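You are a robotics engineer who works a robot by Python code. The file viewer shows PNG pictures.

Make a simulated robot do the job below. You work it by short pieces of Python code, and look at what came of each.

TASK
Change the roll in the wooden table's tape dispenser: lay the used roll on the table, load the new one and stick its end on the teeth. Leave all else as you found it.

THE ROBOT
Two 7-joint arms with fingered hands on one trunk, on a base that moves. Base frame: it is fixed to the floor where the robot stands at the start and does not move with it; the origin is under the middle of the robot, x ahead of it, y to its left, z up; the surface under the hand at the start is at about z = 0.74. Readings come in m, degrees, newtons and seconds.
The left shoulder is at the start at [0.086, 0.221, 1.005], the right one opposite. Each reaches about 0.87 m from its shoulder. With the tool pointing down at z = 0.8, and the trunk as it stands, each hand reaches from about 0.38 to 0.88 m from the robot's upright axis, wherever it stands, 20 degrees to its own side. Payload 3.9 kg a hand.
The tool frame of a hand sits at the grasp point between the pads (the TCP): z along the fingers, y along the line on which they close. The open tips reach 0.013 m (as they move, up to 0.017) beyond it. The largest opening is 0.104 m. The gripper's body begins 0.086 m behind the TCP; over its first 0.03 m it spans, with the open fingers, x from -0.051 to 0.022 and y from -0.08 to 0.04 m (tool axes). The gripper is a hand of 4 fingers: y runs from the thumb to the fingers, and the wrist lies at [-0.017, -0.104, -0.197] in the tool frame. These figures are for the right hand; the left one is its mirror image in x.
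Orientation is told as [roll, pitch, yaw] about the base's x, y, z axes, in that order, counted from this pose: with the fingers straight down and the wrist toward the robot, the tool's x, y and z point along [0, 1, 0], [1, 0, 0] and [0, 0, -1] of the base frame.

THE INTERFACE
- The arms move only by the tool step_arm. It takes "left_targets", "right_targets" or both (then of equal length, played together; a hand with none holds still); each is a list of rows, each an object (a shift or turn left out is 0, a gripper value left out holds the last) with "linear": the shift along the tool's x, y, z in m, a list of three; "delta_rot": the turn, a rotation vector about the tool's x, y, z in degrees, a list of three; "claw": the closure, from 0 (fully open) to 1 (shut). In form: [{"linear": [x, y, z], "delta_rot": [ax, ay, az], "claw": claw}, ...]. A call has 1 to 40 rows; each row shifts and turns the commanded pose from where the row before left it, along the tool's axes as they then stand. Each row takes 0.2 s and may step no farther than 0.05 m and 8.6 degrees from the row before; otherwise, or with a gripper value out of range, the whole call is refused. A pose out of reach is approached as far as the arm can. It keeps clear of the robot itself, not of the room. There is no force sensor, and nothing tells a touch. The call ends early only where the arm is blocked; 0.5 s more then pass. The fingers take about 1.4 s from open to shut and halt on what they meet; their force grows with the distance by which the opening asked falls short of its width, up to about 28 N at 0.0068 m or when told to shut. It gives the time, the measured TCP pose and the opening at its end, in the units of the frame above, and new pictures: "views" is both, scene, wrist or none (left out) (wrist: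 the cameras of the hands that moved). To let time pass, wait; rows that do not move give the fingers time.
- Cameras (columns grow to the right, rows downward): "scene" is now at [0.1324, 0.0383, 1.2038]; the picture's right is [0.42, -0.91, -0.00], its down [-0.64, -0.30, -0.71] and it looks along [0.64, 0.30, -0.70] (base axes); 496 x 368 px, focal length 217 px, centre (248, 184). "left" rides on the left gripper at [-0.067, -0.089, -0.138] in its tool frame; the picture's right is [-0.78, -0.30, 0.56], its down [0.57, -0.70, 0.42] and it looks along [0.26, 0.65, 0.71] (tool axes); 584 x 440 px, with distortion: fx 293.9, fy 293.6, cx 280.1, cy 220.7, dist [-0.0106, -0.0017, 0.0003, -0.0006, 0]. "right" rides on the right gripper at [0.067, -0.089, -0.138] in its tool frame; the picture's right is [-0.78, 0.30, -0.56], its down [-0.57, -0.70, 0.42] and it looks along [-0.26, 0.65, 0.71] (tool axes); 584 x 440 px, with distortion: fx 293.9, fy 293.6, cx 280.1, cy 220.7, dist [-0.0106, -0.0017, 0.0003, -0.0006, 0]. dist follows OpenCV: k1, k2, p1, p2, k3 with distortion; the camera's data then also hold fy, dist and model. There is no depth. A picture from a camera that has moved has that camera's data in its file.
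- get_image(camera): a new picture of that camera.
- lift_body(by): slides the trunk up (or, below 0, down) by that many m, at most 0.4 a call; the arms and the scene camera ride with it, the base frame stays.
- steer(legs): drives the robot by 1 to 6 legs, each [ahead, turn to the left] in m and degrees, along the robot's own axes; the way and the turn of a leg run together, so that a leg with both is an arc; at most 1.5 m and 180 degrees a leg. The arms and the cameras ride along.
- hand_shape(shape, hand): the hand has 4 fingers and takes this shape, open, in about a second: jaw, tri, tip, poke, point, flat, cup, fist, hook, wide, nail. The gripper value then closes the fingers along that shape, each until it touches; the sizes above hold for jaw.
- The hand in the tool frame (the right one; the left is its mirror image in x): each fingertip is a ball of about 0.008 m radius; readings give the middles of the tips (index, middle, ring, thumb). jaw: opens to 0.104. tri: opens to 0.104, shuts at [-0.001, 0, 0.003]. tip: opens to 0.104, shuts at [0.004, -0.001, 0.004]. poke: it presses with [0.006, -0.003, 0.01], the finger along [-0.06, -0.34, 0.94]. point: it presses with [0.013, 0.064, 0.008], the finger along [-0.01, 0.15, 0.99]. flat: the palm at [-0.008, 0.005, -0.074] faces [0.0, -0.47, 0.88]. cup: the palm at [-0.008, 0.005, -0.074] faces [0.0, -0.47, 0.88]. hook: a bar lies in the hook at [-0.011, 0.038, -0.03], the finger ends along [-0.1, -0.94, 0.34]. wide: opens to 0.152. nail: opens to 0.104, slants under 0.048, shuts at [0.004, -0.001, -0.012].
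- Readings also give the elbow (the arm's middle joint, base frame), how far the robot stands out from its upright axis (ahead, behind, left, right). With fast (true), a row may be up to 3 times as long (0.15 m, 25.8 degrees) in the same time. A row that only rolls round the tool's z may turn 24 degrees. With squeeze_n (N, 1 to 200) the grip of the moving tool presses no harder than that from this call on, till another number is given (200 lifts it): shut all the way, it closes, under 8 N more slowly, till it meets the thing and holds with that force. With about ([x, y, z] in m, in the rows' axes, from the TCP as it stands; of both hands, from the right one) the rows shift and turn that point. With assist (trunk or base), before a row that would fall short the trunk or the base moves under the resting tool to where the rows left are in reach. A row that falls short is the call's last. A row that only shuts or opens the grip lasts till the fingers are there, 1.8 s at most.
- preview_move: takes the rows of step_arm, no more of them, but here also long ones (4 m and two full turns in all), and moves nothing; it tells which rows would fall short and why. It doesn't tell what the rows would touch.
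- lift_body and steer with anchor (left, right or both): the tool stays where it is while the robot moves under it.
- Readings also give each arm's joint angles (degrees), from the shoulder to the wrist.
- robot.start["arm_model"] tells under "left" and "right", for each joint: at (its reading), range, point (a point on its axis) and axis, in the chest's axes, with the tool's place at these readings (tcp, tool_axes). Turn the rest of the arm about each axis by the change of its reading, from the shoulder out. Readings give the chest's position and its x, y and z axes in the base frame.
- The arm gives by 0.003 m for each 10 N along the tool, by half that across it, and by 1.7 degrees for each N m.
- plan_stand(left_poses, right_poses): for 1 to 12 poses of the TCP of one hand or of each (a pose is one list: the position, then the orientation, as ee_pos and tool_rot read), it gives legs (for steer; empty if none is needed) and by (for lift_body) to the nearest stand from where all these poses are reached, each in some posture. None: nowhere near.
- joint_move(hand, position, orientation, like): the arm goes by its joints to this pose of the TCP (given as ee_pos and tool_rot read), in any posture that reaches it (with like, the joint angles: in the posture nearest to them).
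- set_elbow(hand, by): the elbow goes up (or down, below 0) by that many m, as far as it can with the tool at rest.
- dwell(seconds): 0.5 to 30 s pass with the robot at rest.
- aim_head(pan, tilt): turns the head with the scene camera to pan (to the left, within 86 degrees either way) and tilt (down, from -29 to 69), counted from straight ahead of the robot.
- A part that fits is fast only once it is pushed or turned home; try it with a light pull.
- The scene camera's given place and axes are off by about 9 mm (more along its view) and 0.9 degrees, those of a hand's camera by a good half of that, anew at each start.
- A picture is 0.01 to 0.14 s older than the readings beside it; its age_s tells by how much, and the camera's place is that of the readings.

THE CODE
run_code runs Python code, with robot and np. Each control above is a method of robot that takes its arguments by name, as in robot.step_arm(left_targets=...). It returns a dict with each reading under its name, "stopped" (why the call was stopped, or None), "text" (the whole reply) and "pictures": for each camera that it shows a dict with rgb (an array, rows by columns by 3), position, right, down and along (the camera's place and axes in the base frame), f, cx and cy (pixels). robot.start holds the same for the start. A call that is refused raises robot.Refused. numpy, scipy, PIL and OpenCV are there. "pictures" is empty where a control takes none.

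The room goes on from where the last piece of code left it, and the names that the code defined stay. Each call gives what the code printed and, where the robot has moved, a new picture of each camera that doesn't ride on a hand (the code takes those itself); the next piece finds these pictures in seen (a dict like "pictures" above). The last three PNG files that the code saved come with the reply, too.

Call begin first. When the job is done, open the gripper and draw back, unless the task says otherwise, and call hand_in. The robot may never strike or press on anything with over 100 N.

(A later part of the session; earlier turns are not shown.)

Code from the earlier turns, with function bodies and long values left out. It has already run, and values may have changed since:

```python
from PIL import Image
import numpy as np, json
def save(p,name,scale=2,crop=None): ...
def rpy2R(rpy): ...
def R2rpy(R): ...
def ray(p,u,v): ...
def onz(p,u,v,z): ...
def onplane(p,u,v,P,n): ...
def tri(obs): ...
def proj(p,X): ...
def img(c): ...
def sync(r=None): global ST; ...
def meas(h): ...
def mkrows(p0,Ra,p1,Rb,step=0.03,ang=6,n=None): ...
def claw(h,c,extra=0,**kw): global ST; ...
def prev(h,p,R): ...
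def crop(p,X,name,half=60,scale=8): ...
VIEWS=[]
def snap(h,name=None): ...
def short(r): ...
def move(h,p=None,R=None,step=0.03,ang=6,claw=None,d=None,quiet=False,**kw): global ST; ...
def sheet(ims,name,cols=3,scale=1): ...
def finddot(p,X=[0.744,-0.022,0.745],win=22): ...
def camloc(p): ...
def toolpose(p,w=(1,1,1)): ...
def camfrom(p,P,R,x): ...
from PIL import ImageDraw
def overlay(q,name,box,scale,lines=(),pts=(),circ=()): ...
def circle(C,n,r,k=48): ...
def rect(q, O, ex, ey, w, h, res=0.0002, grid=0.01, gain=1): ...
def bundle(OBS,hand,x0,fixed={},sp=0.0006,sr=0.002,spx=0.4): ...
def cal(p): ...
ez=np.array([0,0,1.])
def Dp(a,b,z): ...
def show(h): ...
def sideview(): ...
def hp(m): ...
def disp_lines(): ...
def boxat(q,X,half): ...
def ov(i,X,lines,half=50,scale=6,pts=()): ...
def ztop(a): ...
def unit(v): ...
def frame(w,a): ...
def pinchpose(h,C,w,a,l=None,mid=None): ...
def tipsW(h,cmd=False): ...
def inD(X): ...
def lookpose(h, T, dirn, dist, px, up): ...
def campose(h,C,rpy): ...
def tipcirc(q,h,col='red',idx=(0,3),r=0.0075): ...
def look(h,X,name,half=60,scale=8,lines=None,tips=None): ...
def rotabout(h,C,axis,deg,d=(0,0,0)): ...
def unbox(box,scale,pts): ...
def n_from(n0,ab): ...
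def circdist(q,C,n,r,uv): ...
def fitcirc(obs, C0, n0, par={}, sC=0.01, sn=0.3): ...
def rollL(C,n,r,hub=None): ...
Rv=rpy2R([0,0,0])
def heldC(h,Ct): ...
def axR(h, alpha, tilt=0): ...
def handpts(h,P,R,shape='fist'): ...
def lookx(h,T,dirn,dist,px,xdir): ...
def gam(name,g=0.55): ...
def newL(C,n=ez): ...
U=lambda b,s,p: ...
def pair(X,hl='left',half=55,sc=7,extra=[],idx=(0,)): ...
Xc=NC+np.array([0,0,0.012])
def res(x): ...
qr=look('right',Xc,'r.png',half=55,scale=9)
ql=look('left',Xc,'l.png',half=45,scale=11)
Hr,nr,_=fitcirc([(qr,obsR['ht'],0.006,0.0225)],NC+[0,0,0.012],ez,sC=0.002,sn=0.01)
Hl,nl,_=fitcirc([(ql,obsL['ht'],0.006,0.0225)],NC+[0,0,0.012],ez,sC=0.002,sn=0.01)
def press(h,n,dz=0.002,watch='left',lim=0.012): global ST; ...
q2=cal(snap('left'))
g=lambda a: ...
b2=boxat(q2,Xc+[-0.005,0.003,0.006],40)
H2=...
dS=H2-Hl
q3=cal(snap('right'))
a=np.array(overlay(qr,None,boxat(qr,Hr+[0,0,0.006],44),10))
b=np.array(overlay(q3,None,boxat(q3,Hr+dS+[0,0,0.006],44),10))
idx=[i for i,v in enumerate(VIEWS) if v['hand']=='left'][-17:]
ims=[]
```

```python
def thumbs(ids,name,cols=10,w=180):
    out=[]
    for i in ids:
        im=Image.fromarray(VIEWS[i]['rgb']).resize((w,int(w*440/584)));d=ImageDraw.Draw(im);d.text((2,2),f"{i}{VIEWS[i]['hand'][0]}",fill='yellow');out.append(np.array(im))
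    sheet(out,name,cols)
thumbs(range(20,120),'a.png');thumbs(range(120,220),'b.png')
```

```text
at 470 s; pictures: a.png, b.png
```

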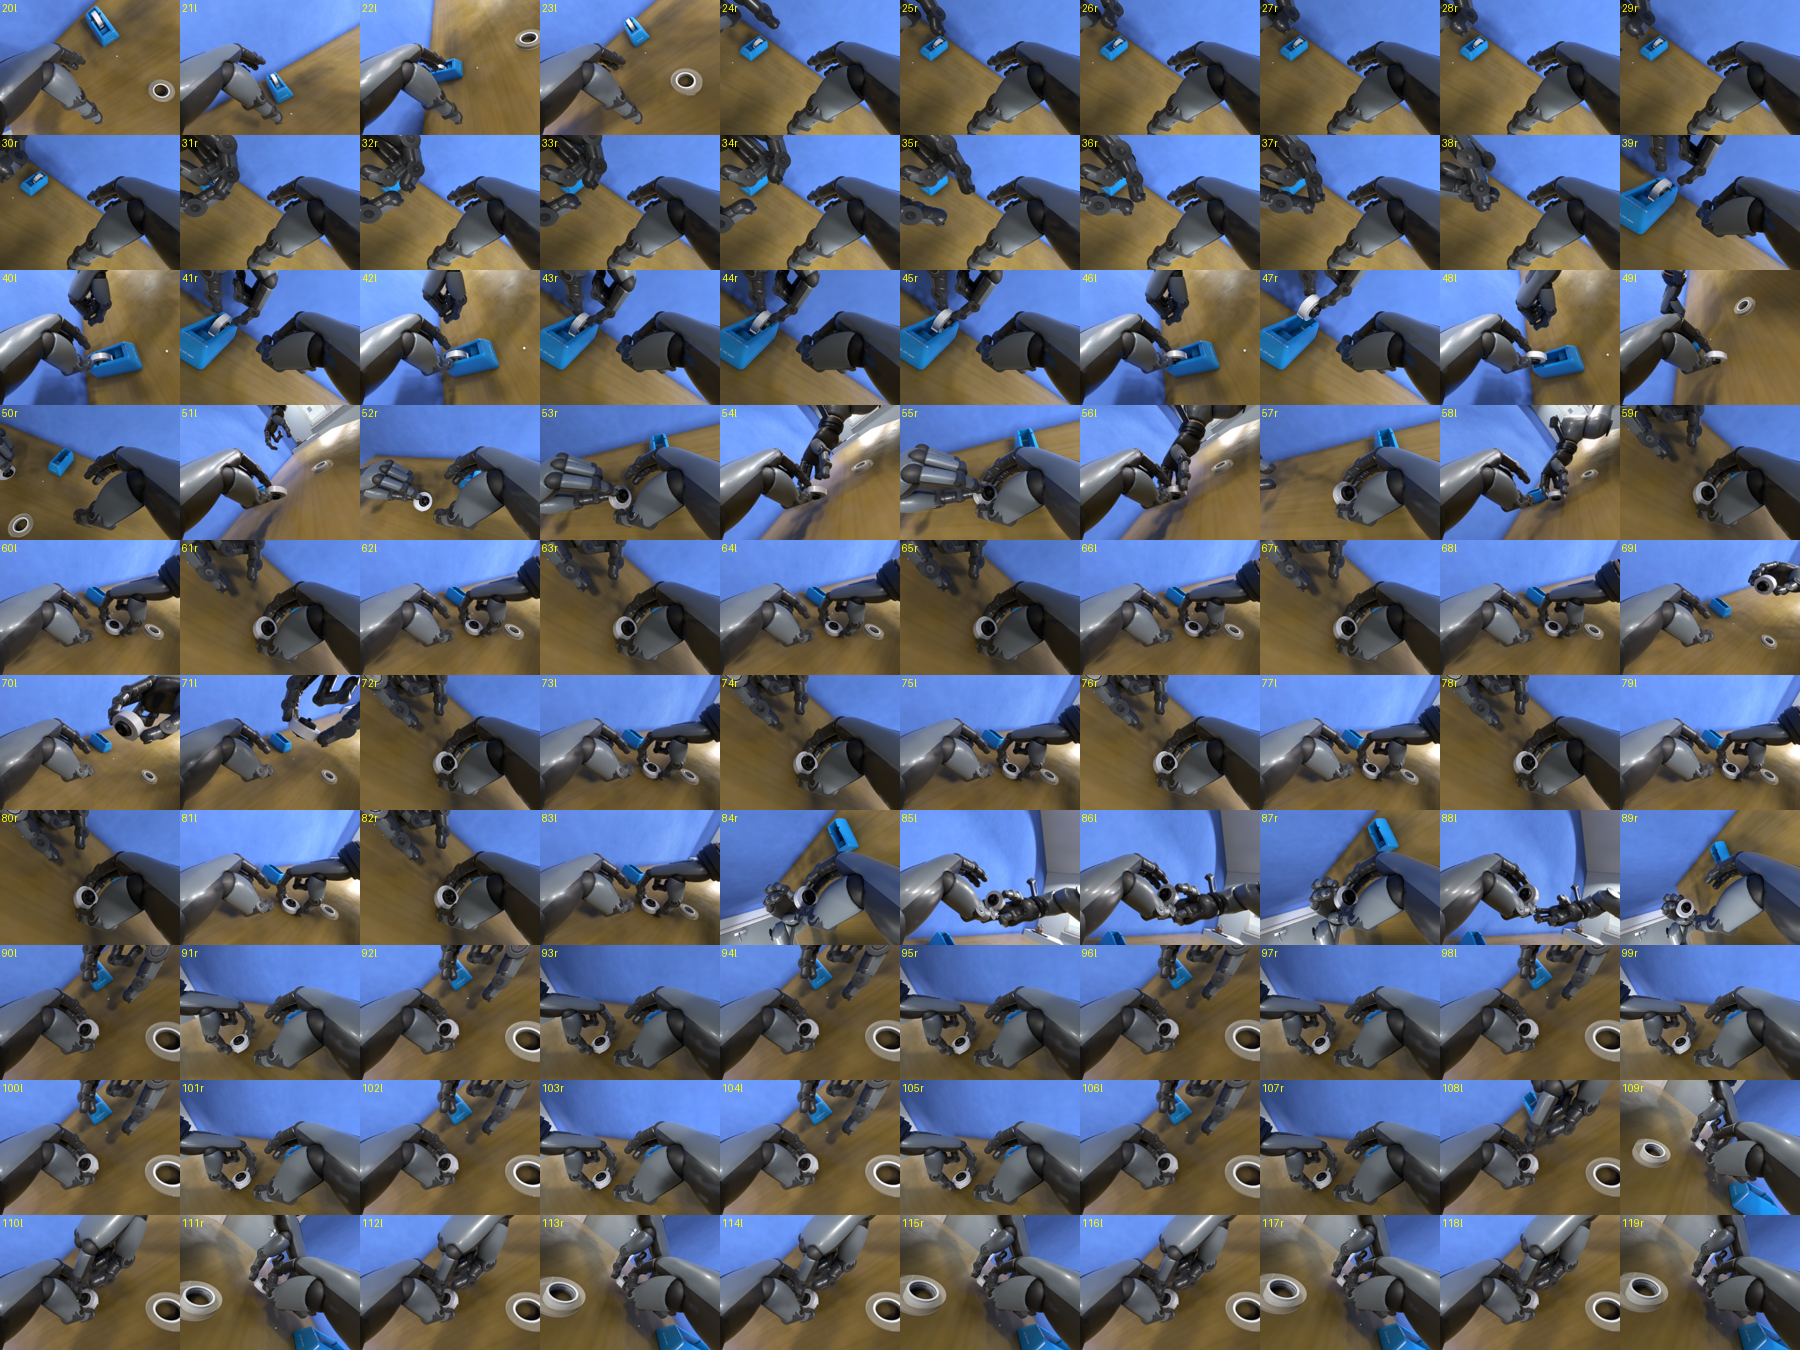

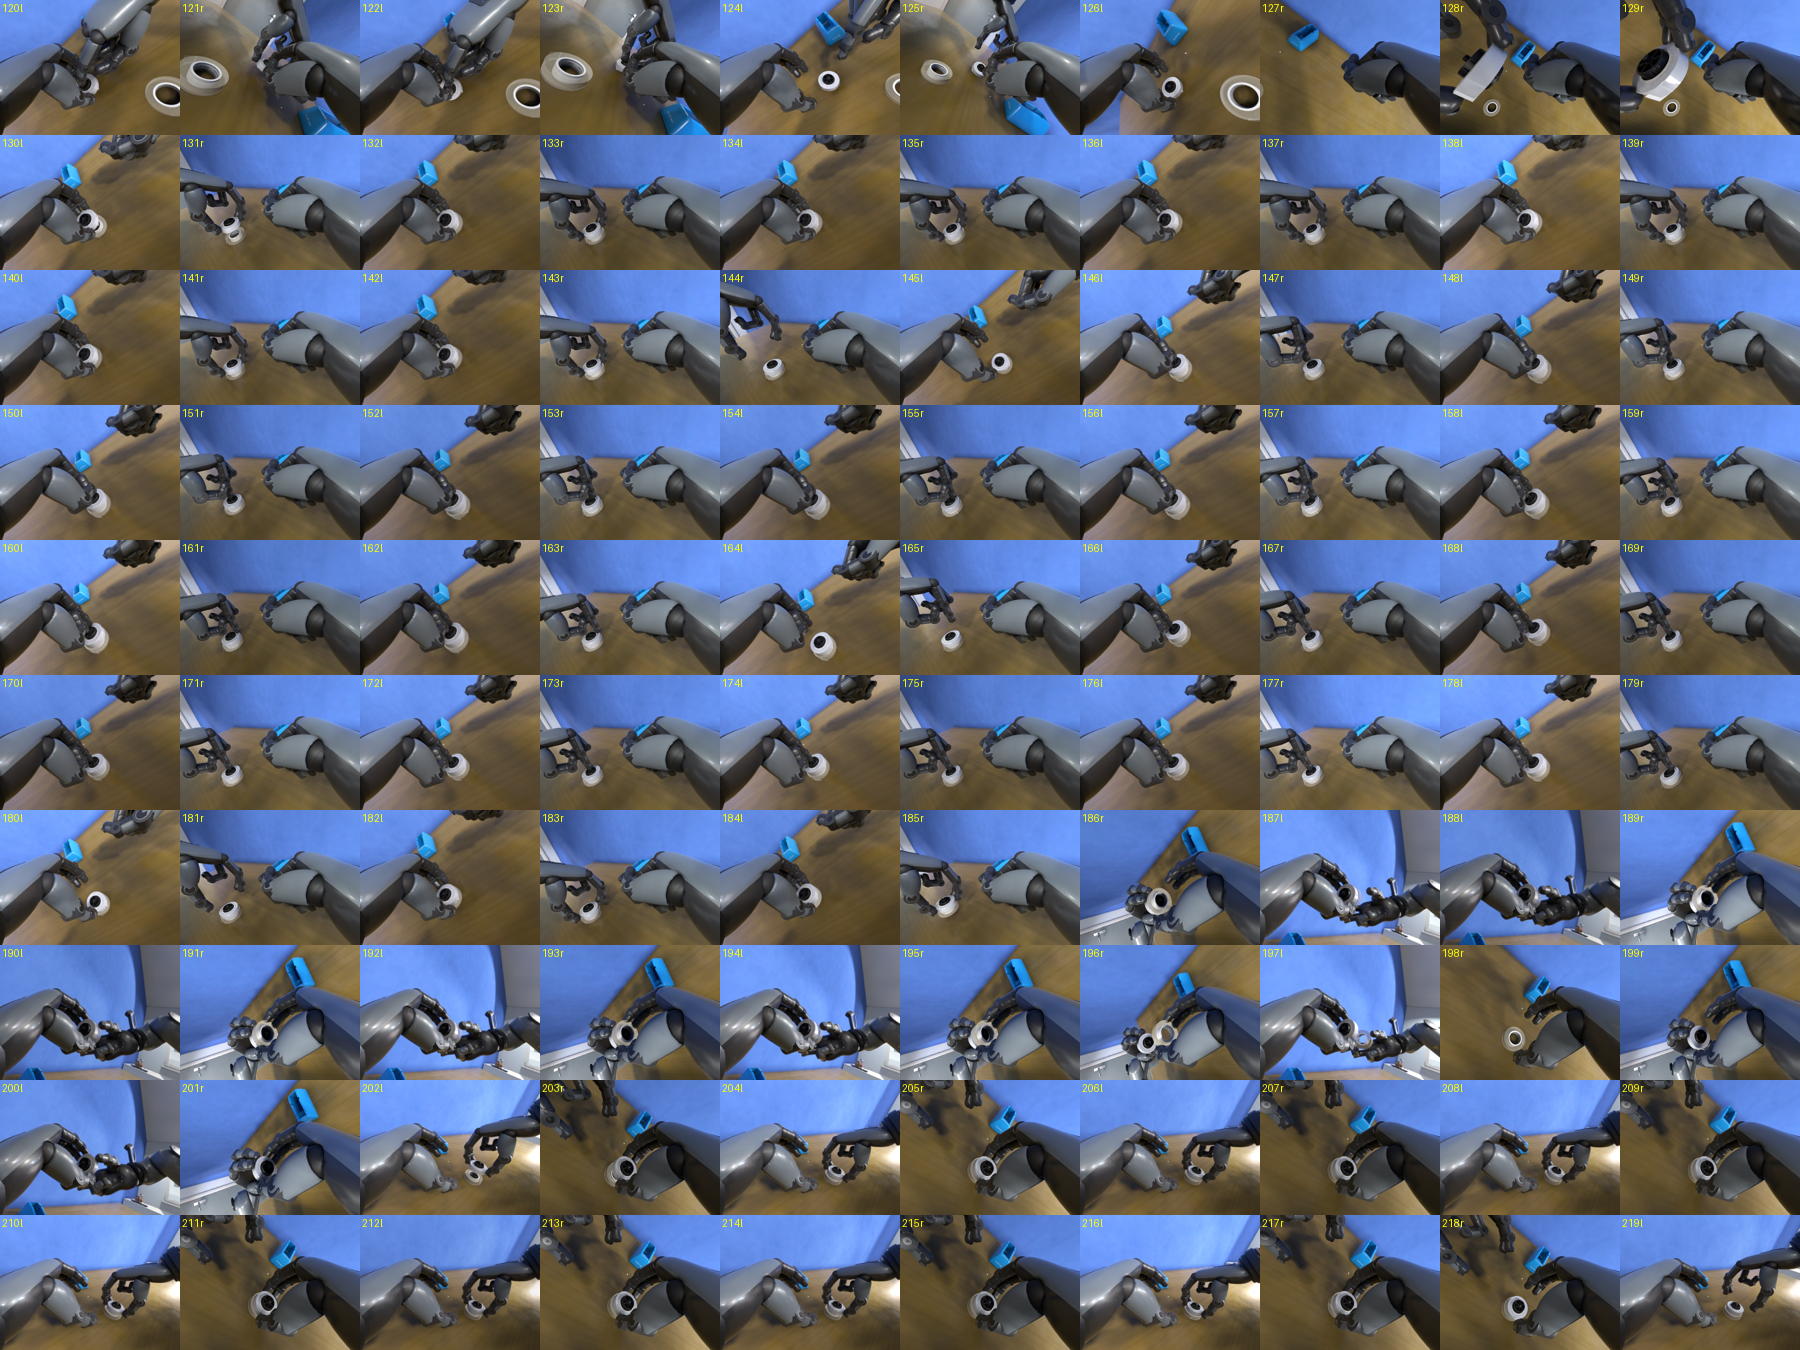

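```python
g2=lambda a,e=0.5:(255*(a/255.)**e).astype(np.uint8)
ims=[g2(np.array(Image.fromarray(VIEWS[i]['rgb']).crop((10,100,270,360)).resize((910,910),Image.BICUBIC)),0.45) for i in (128,129)]
sheet(ims,'a.png',2)
def lagsheet(ids,h,name):
    ims=[]
    for i in ids:
        v=VIEWS[i];q=cal(v);X=q['P']+q['R']@np.array([0,0,0.003])
        im=overlay(q,None,boxat(q,X,45),5);a=Image.fromarray(g2(np.array(im),0.6));d=ImageDraw.Draw(a)
        d.text((3,3),f"{i} cmd {v['cmd'][0][2]:.4f} lag {(v['meas'][0][2]-v['cmd'][0][2])*1000:.1f}",fill='red',font_size=22);ims.append(np.array(a))
    sheet(ims,name,4)
lagsheet([59,61,63,65,67,72,74,76,78,80,82],'right','b.png')
lagsheet([90,92,94,96,98,100,102,104,106],'left','c.png')
```

```text
at 470 s; pictures: a.png, b.png, c.png
```

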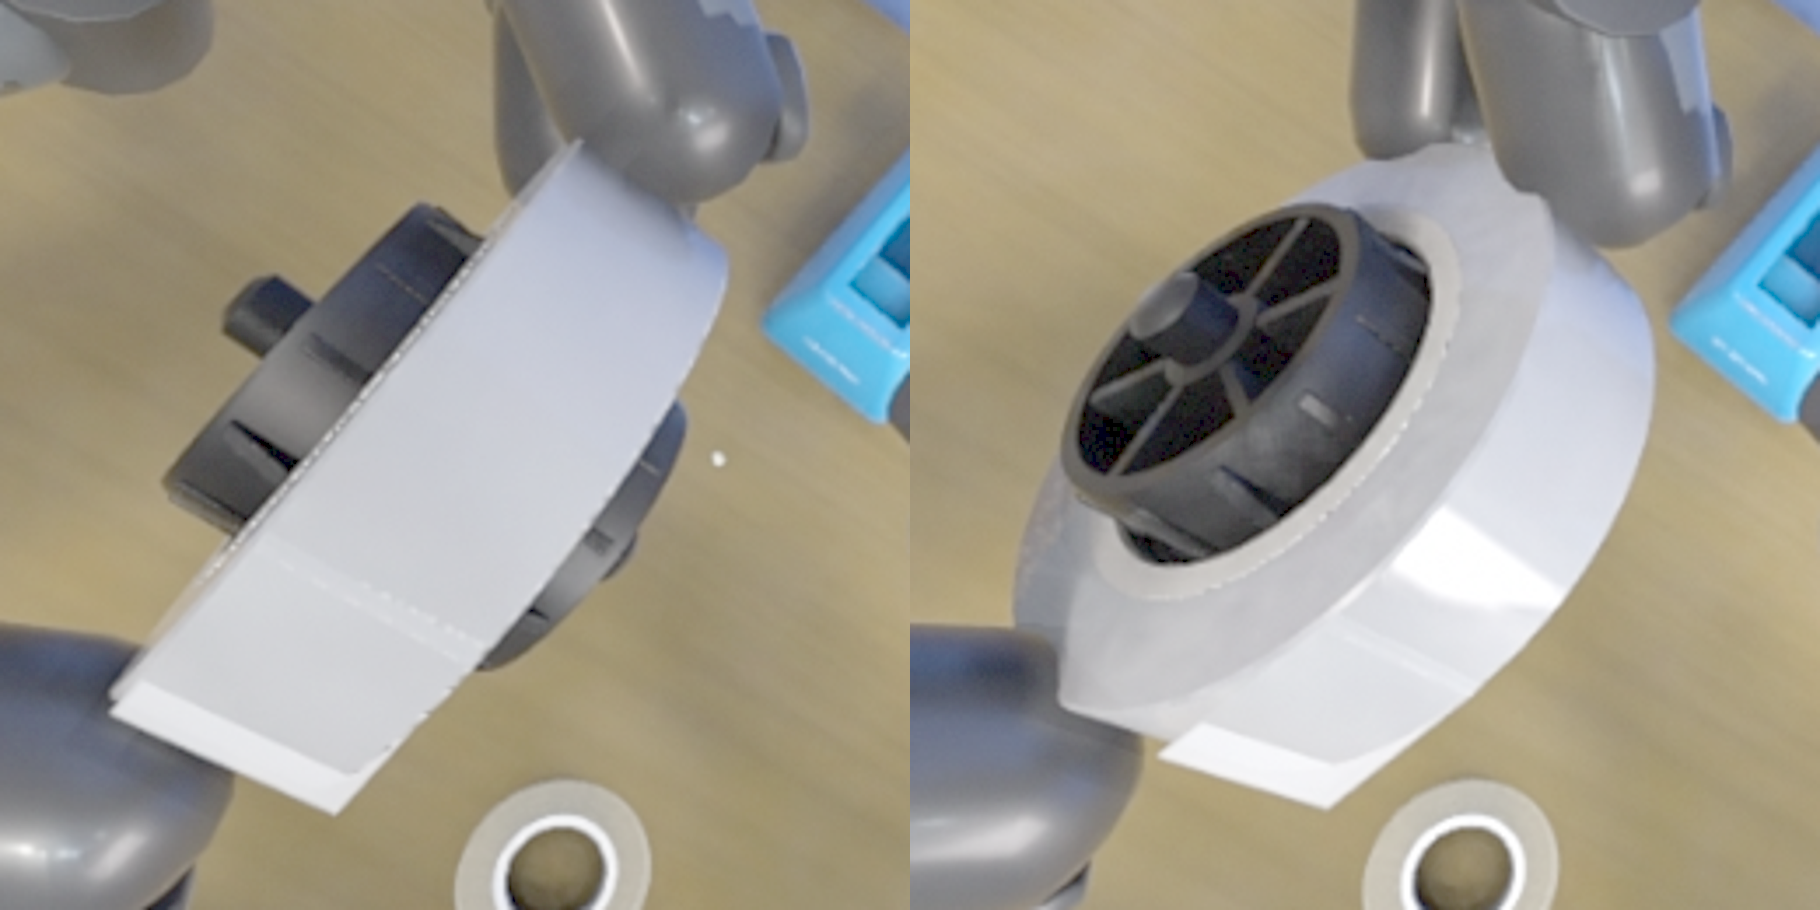

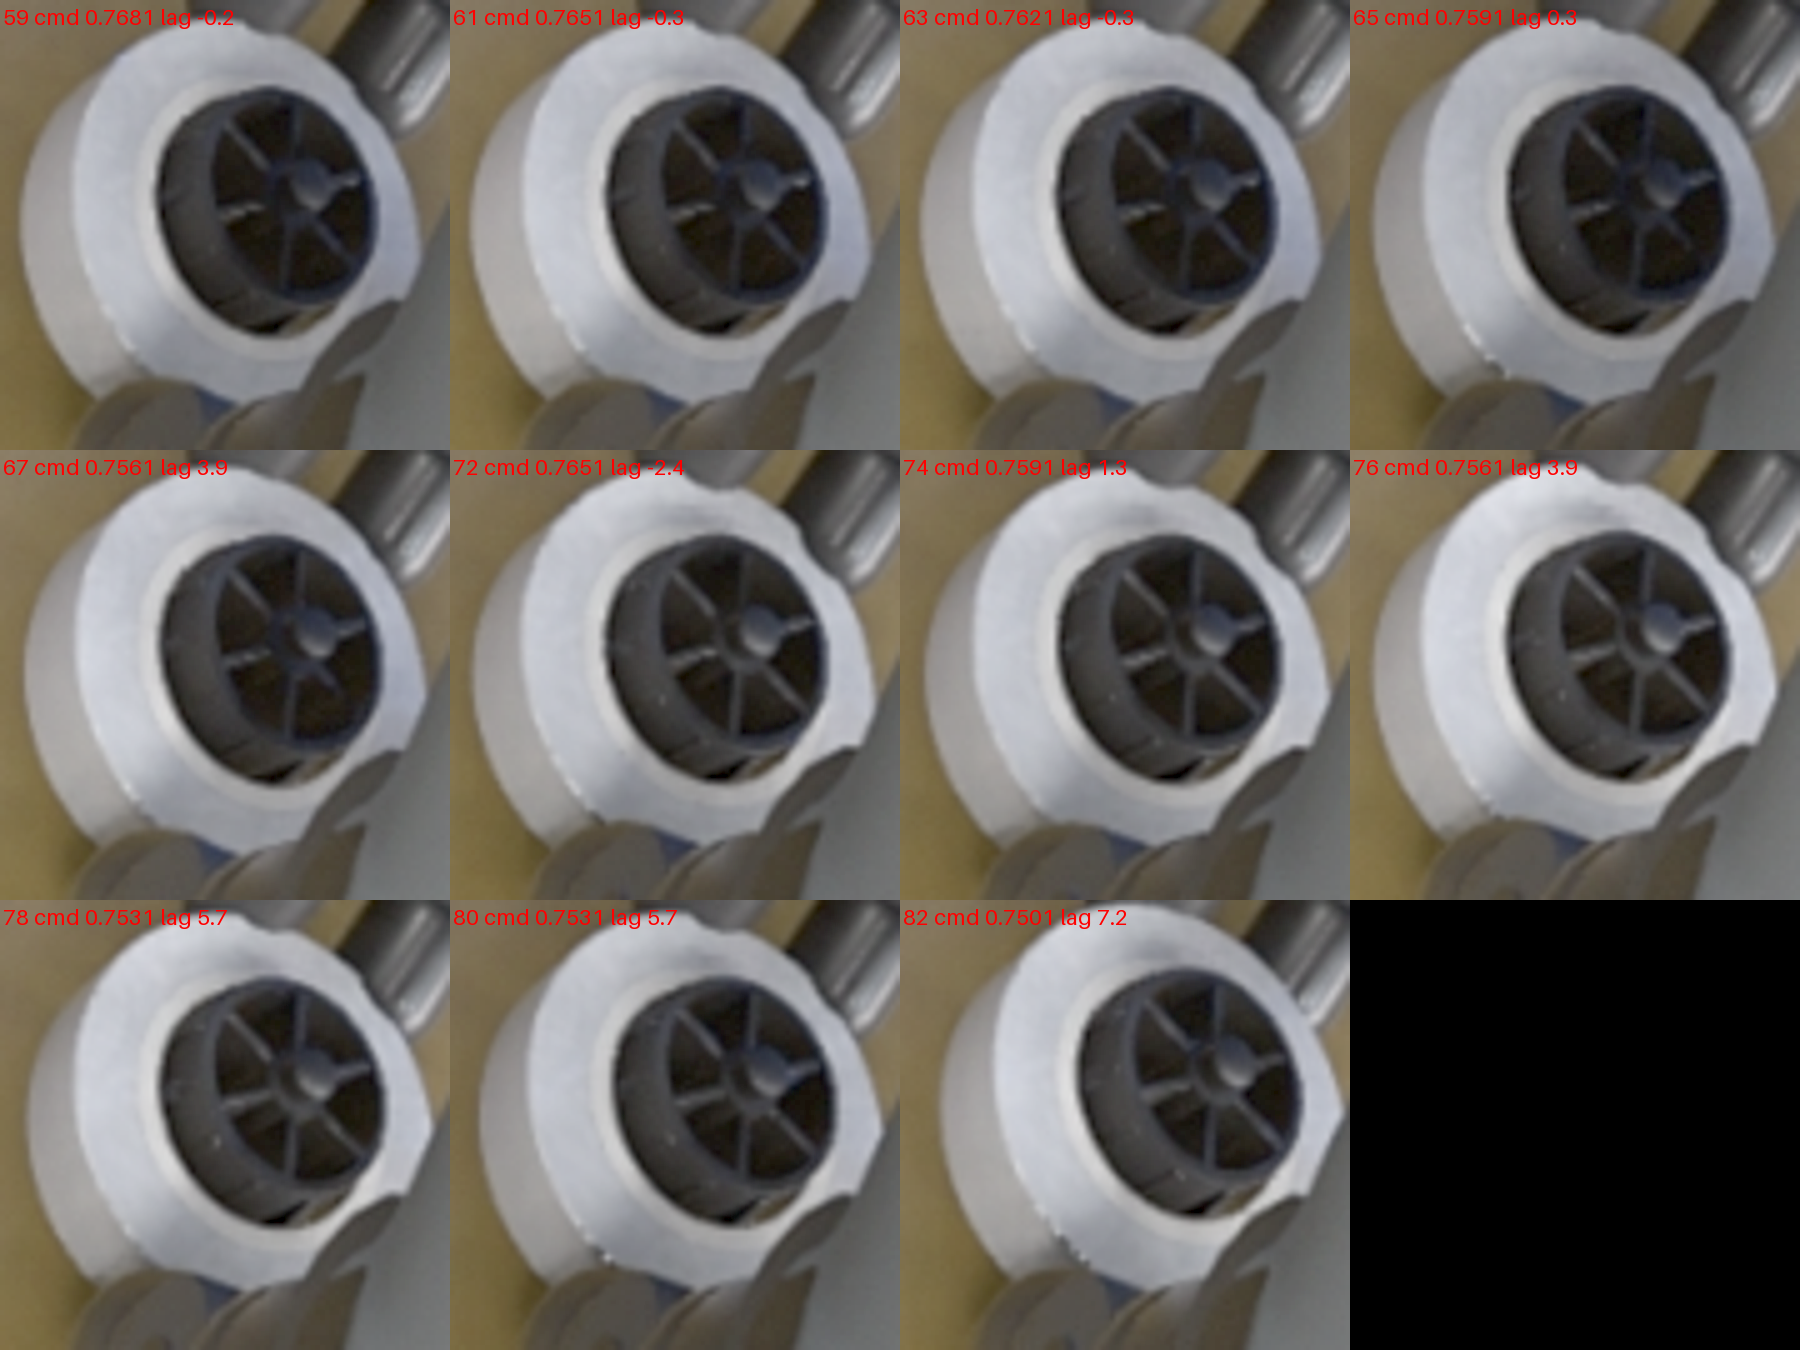

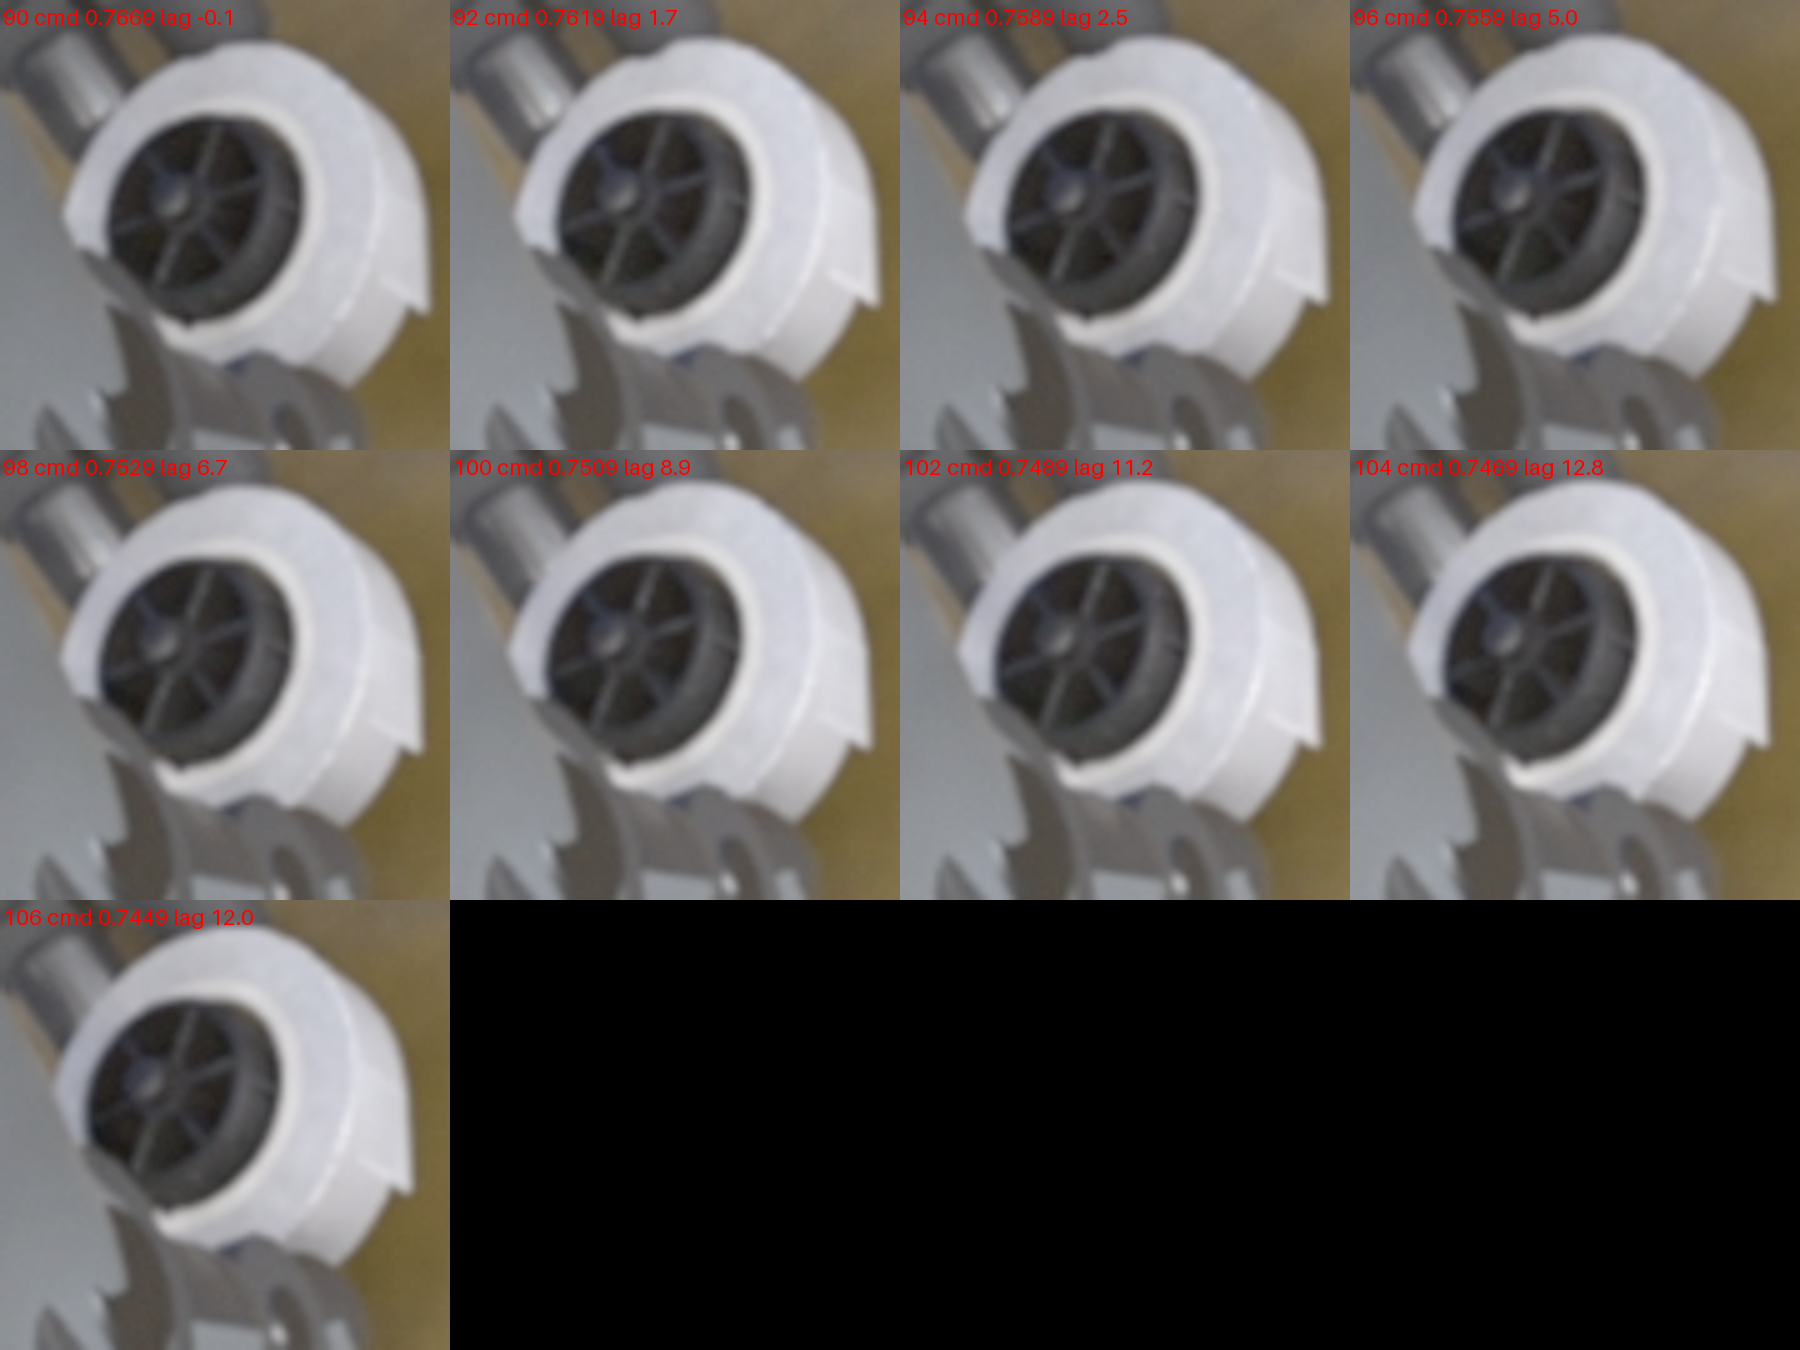

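```python
ids=[59,82,217,203,90,104,132,184,145]
BX={};ims=[]
for i in ids:
    q=cal(VIEWS[i]);X=q['P']+q['R']@np.array([0,0,-0.002])
    if i==145:
        a=VIEWS[i]['rgb'];X=None;BX[i]=(330-40,297-40,330+40,297+40)
    else: BX[i]=boxat(q,X,40)
    im=Image.fromarray(g2(np.array(overlay(q,None,BX[i],7)),0.6));ImageDraw.Draw(im).text((3,3),str(i),fill='red',font_size=22);ims.append(np.array(im))
sheet(ims,'a.png',3)
```

```text
at 470 s; pictures: a.png
```

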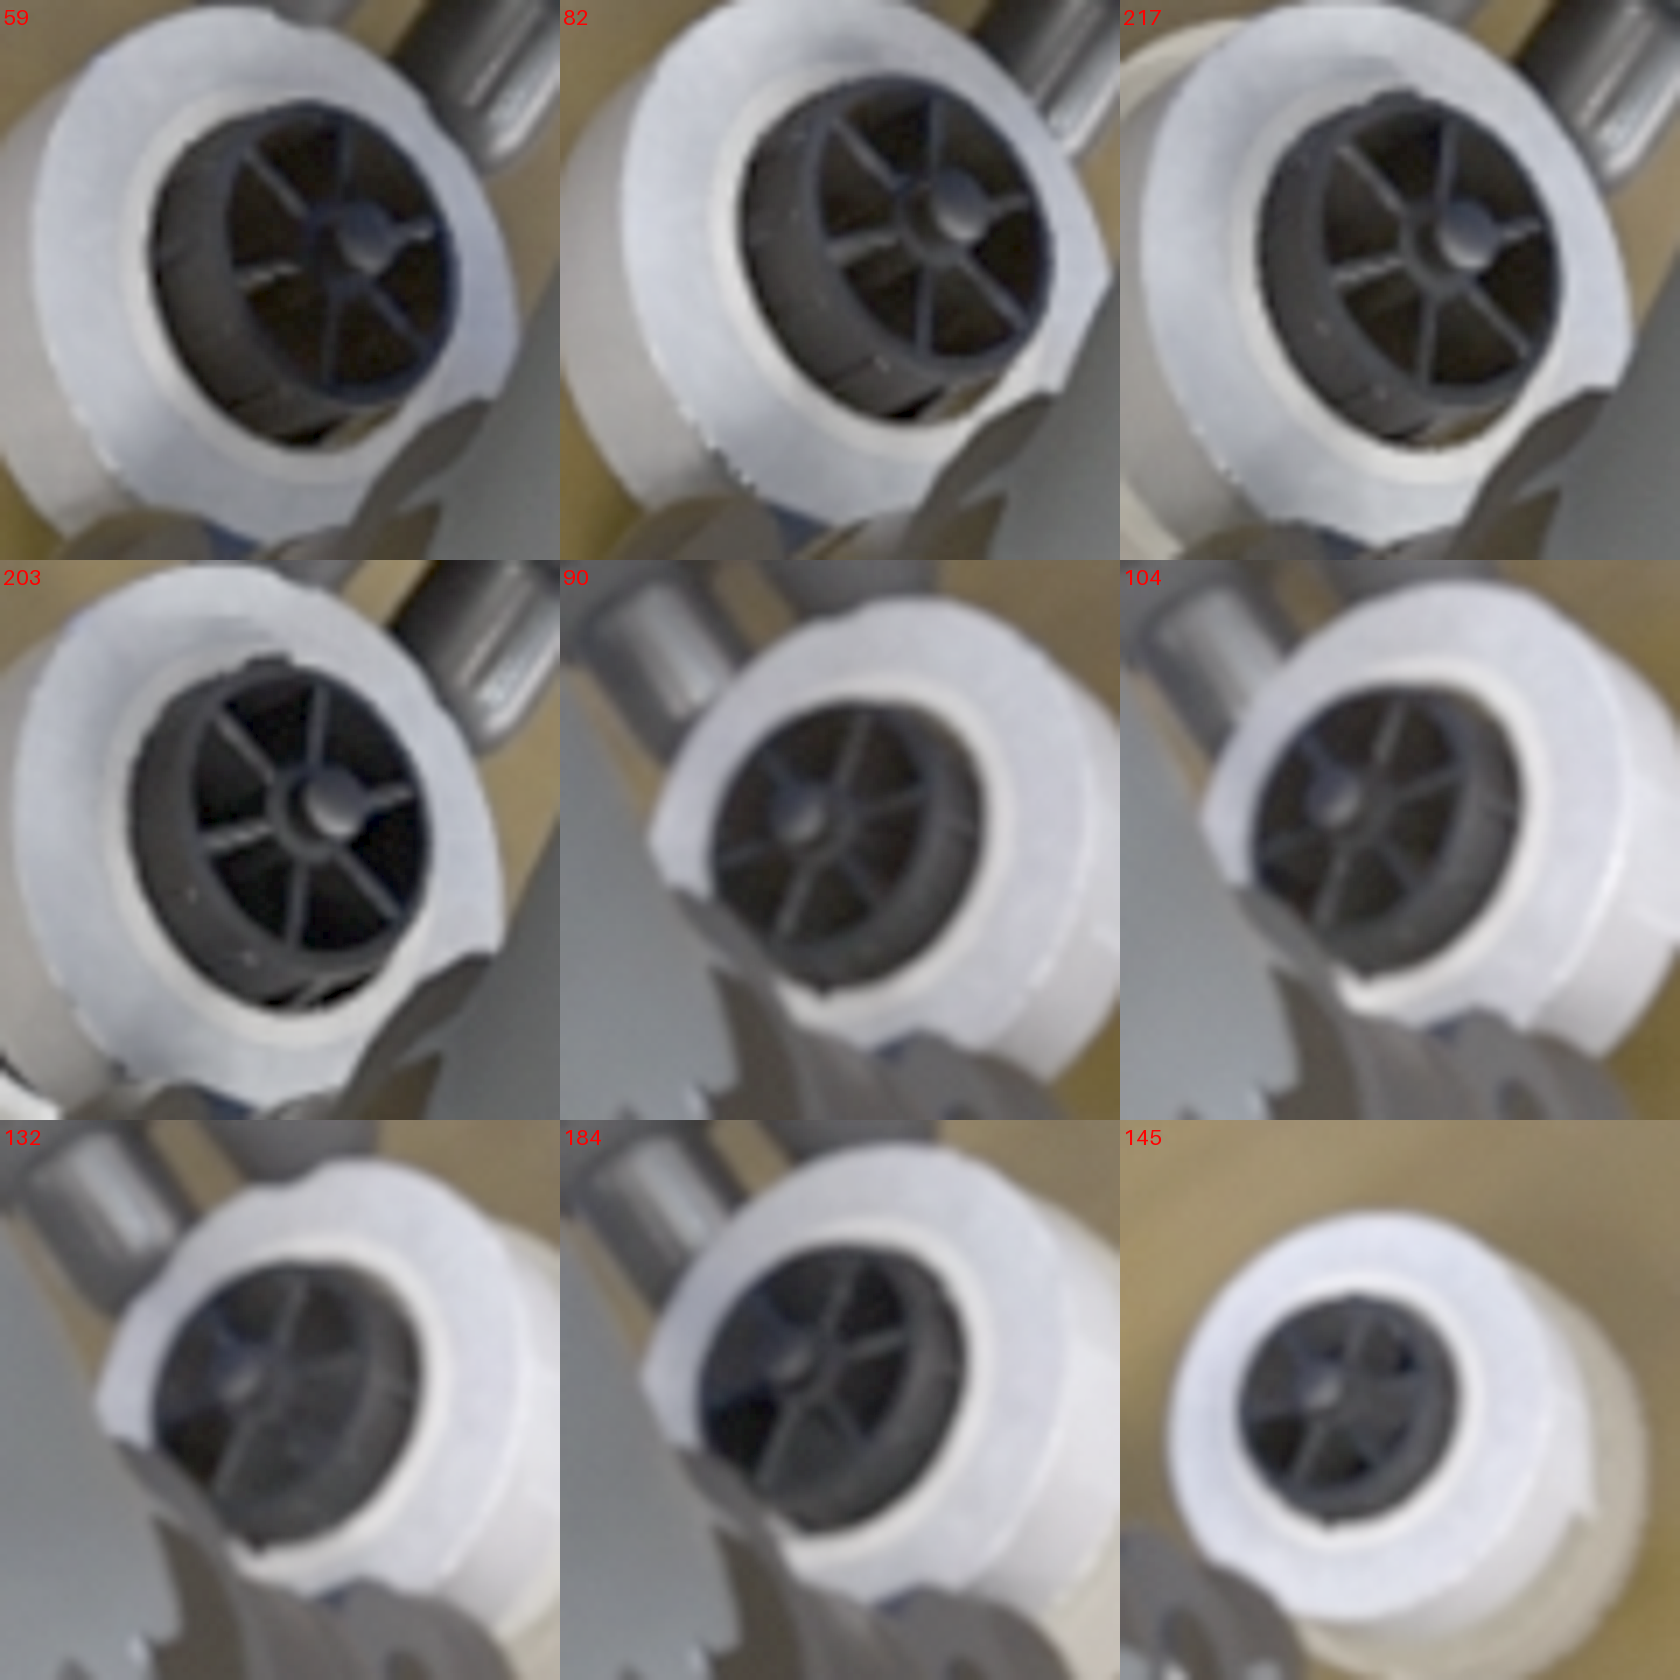

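```python
def protr(i,outer,pin,bore=None,ox=0,oy=0,box=None,sc=7,C0=None,n0=None,q=None):
    q=q or cal(VIEWS[i]);box=box or BX[i]
    f=lambda P:unbox(box,sc,[(u-ox,v-oy) for u,v in P])
    if C0 is None: C0=q['P']+q['R']@np.array([0,0,0.004]);n0=-q['R'][:,2]
    obs=[(q,f(outer),0.006,0.0225)]
    if bore: obs.append((q,f(bore),0.006,0.0128))
    C,n,_=fitcirc(obs,C0,n0,sC=0.005,sn=0.05)
    uv=np.array(f([pin]))[0]
    ts=np.linspace(0.005,0.025,201);d=np.linalg.norm(proj(q,C+ts[:,None]*n)-uv,axis=1)
    print(i,'pin top over centre mm',round(ts[d.argmin()]*1000,1),'miss px',round(d.min(),1),'Ct',np.round(q['R'].T@(C-q['P']),4),'n tool',np.round(q['R'].T@n,3))
    return C,n
protr(59,[(220,6),(120,32),(60,110),(34,230),(45,340),(95,440),(150,505),(520,330),(500,235),(465,160),(370,62)],(366,235),[(215,118),(165,180),(148,250),(165,335),(215,405),(290,450)])
protr(82,[(700,25),(645,100),(622,210),(635,320),(685,420),(745,490),(1108,265),(1075,165),(1000,70),(920,8)],(963,205),[(810,92),(758,150),(740,225),(760,315),(810,385),(885,427)],ox=560)
protr(217,[(1330,5),(1230,35),(1165,120),(1140,240),(1155,350),(1205,450),(1265,515),(1635,335),(1615,225),(1570,130),(1500,55),(1420,12)],(1473,232),[(1320,125),(1272,190),(1257,255),(1275,340),(1325,405),(1400,448)],ox=1120)
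protr(90,[(920,600),(1010,635),(1068,720),(1088,820),(1070,920),(1020,1005),(652,835),(690,735),(760,660)],(800,815),[(930,712),(975,765),(988,830),(970,900),(925,960),(860,992)],ox=560,oy=560)
protr(184,[(890,1142),(990,1175),(1050,1260),(1070,1360),(1050,1470),(1000,1550),(642,1375),(680,1275),(760,1190)],(785,1355),[(910,1255),(955,1305),(970,1370),(952,1440),(905,1500),(840,1535)],ox=560,oy=1120)
protr('q3',[(420,98),(300,125),(190,210),(130,330),(115,450),(145,590),(220,720),(330,810),(480,852),(620,820),(725,720),(772,560),(760,400),(690,260),(570,145)],(533,415),[(380,255),(300,320),(270,420),(290,530),(360,630),(470,678)],box=boxat(q3,Hr+dS+[0,0,0.006],44),sc=10,C0=Hr+dS,n0=ez,q=q3)
protr('qr',[(400,93),(280,120),(170,205),(112,330),(98,450),(130,590),(205,720),(310,805),(600,810),(705,710),(750,540),(735,390),(665,250),(550,140)],(516,405),[(360,250),(280,320),(250,420),(272,530),(340,625),(450,672)],box=boxat(qr,Hr+[0,0,0.006],44),sc=10,C0=Hr,n0=ez,q=qr)
```

```text
C [0.6981 0.0474 0.7654] n [0.0546 0.0039 0.9985] {} rms px 0.41 sd mm [1.  0.7 1.5] deg [1.1 0.8]
59 pin top over centre mm 15.5 miss px 0.7 Ct [ 0.0004 -0.0007  0.0022] n tool [ 0.004  0.054 -0.999]
C [0.7018 0.0467 0.7566] n [0.0115 0.015  0.9998] {} rms px 0.41 sd mm [0.9 0.6 1.3] deg [0.9 0.8]
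82 pin top over centre mm 16.5 miss px 1.3 Ct [-0.0007  0.0016  0.0003] n tool [ 0.02   0.025 -0.999]
C [ 0.6654 -0.0382  0.7586] n [-0.0078  0.0127  0.9999] {} rms px 0.29 sd mm [0.9 0.6 1.3] deg [1.  0.7]
217 pin top over centre mm 15.7 miss px 1.3 Ct [0.0004 0.0005 0.0037] n tool [ 0.012 -0.008 -1.   ]
C [0.7011 0.045  0.7613] n [-0.0336 -0.0244  0.9991] {} rms px 0.32 sd mm [1.2 0.6 1.6] deg [1.4 1. ]
90 pin top over centre mm 14.6 miss px 0.2 Ct [0.0004 0.001  0.0063] n tool [-0.022 -0.035 -0.999]
C [ 0.6182 -0.0523  0.7789] n [-0.0464 -0.0038  0.9989] {} rms px 0.23 sd mm [1.2 0.6 1.5] deg [1.2 0.9]
184 pin top over centre mm 14.5 miss px 0.7 Ct [0.0008 0.0029 0.0055] n tool [-0.006 -0.044 -0.999]
C [ 0.6546 -0.0346  0.7615] n [0.0245 0.0152 0.9996] {} rms px 0.22 sd mm [0.5 0.4 0.9] deg [0.8 0.8]
q3 pin top over centre mm 14.1 miss px 0.5 Ct [ 0.0015 -0.0001  0.0307] n tool [ 0.013  0.025 -1.   ]
C [ 0.6647 -0.0372  0.7612] n [ 0.0219 -0.0017  0.9998] {} rms px 0.21 sd mm [0.5 0.4 0.9] deg [0.8 0.8]
qr pin top over centre mm 14.6 miss px 1.0 Ct [ 0.0017 -0.0002  0.0318] n tool [-0.003  0.023 -1.   ]
at 470 s; pictures: none, as the robot has not moved
```

```python
import cv2
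def up(i,box,s=10): return cv2.resize(VIEWS[i]['rgb'][box[1]:box[3],box[0]:box[2]].astype(np.float32),None,fx=s,fy=s,interpolation=cv2.INTER_CUBIC)
q=cal(VIEWS[222]);box=boxat(q,Hl+[0,0,0.006],36)
def contours(a):
    L=a.mean(2);bl=(a[...,2]-a[...,0])
    return (L<75).astype(np.uint8),((L>125)&(bl>0)).astype(np.uint8)
ref=up(222,box);rd,rw=contours(ref)
ims=[]
for i in (222,224,225,226,227,228):
    a=up(i,box);d,w=contours(a)
    # align on the lower and left rim of the white face
    best=None
    m=np.zeros(rw.shape,bool);m[420:,:]=True;m[:,:230]=True
    for dx in range(-20,21,1):
        for dy in range(-10,30,1):
            e=(np.roll(w,(-dy,-dx),(0,1))[m]!=rw[m]).sum()
            if best is None or e<best[0]: best=(e,dx,dy)
    _,dx,dy=best;print(i,best)
    im=g2(np.clip(np.roll(a,(-dy,-dx),(0,1)),0,255),0.55).copy()
    for mm,col in((rd,(255,0,0)),(rw,(0,255,0))):
        cs,_=cv2.findContours(mm,cv2.RETR_LIST,cv2.CHAIN_APPROX_NONE);cv2.drawContours(im,[c for c in cs if len(c)>200],-1,col,1)
    ims.append(im[100:650,60:680])
sheet(ims,'a.png',3)
```

```text
222 (np.int64(0), 0, 0)
224 (np.int64(11433), -5, 8)
225 (np.int64(3268), -12, 12)
226 (np.int64(11230), -7, 13)
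227 (np.int64(11025), -10, 15)
228 (np.int64(11733), -10, 13)
at 470 s; pictures: a.png
```

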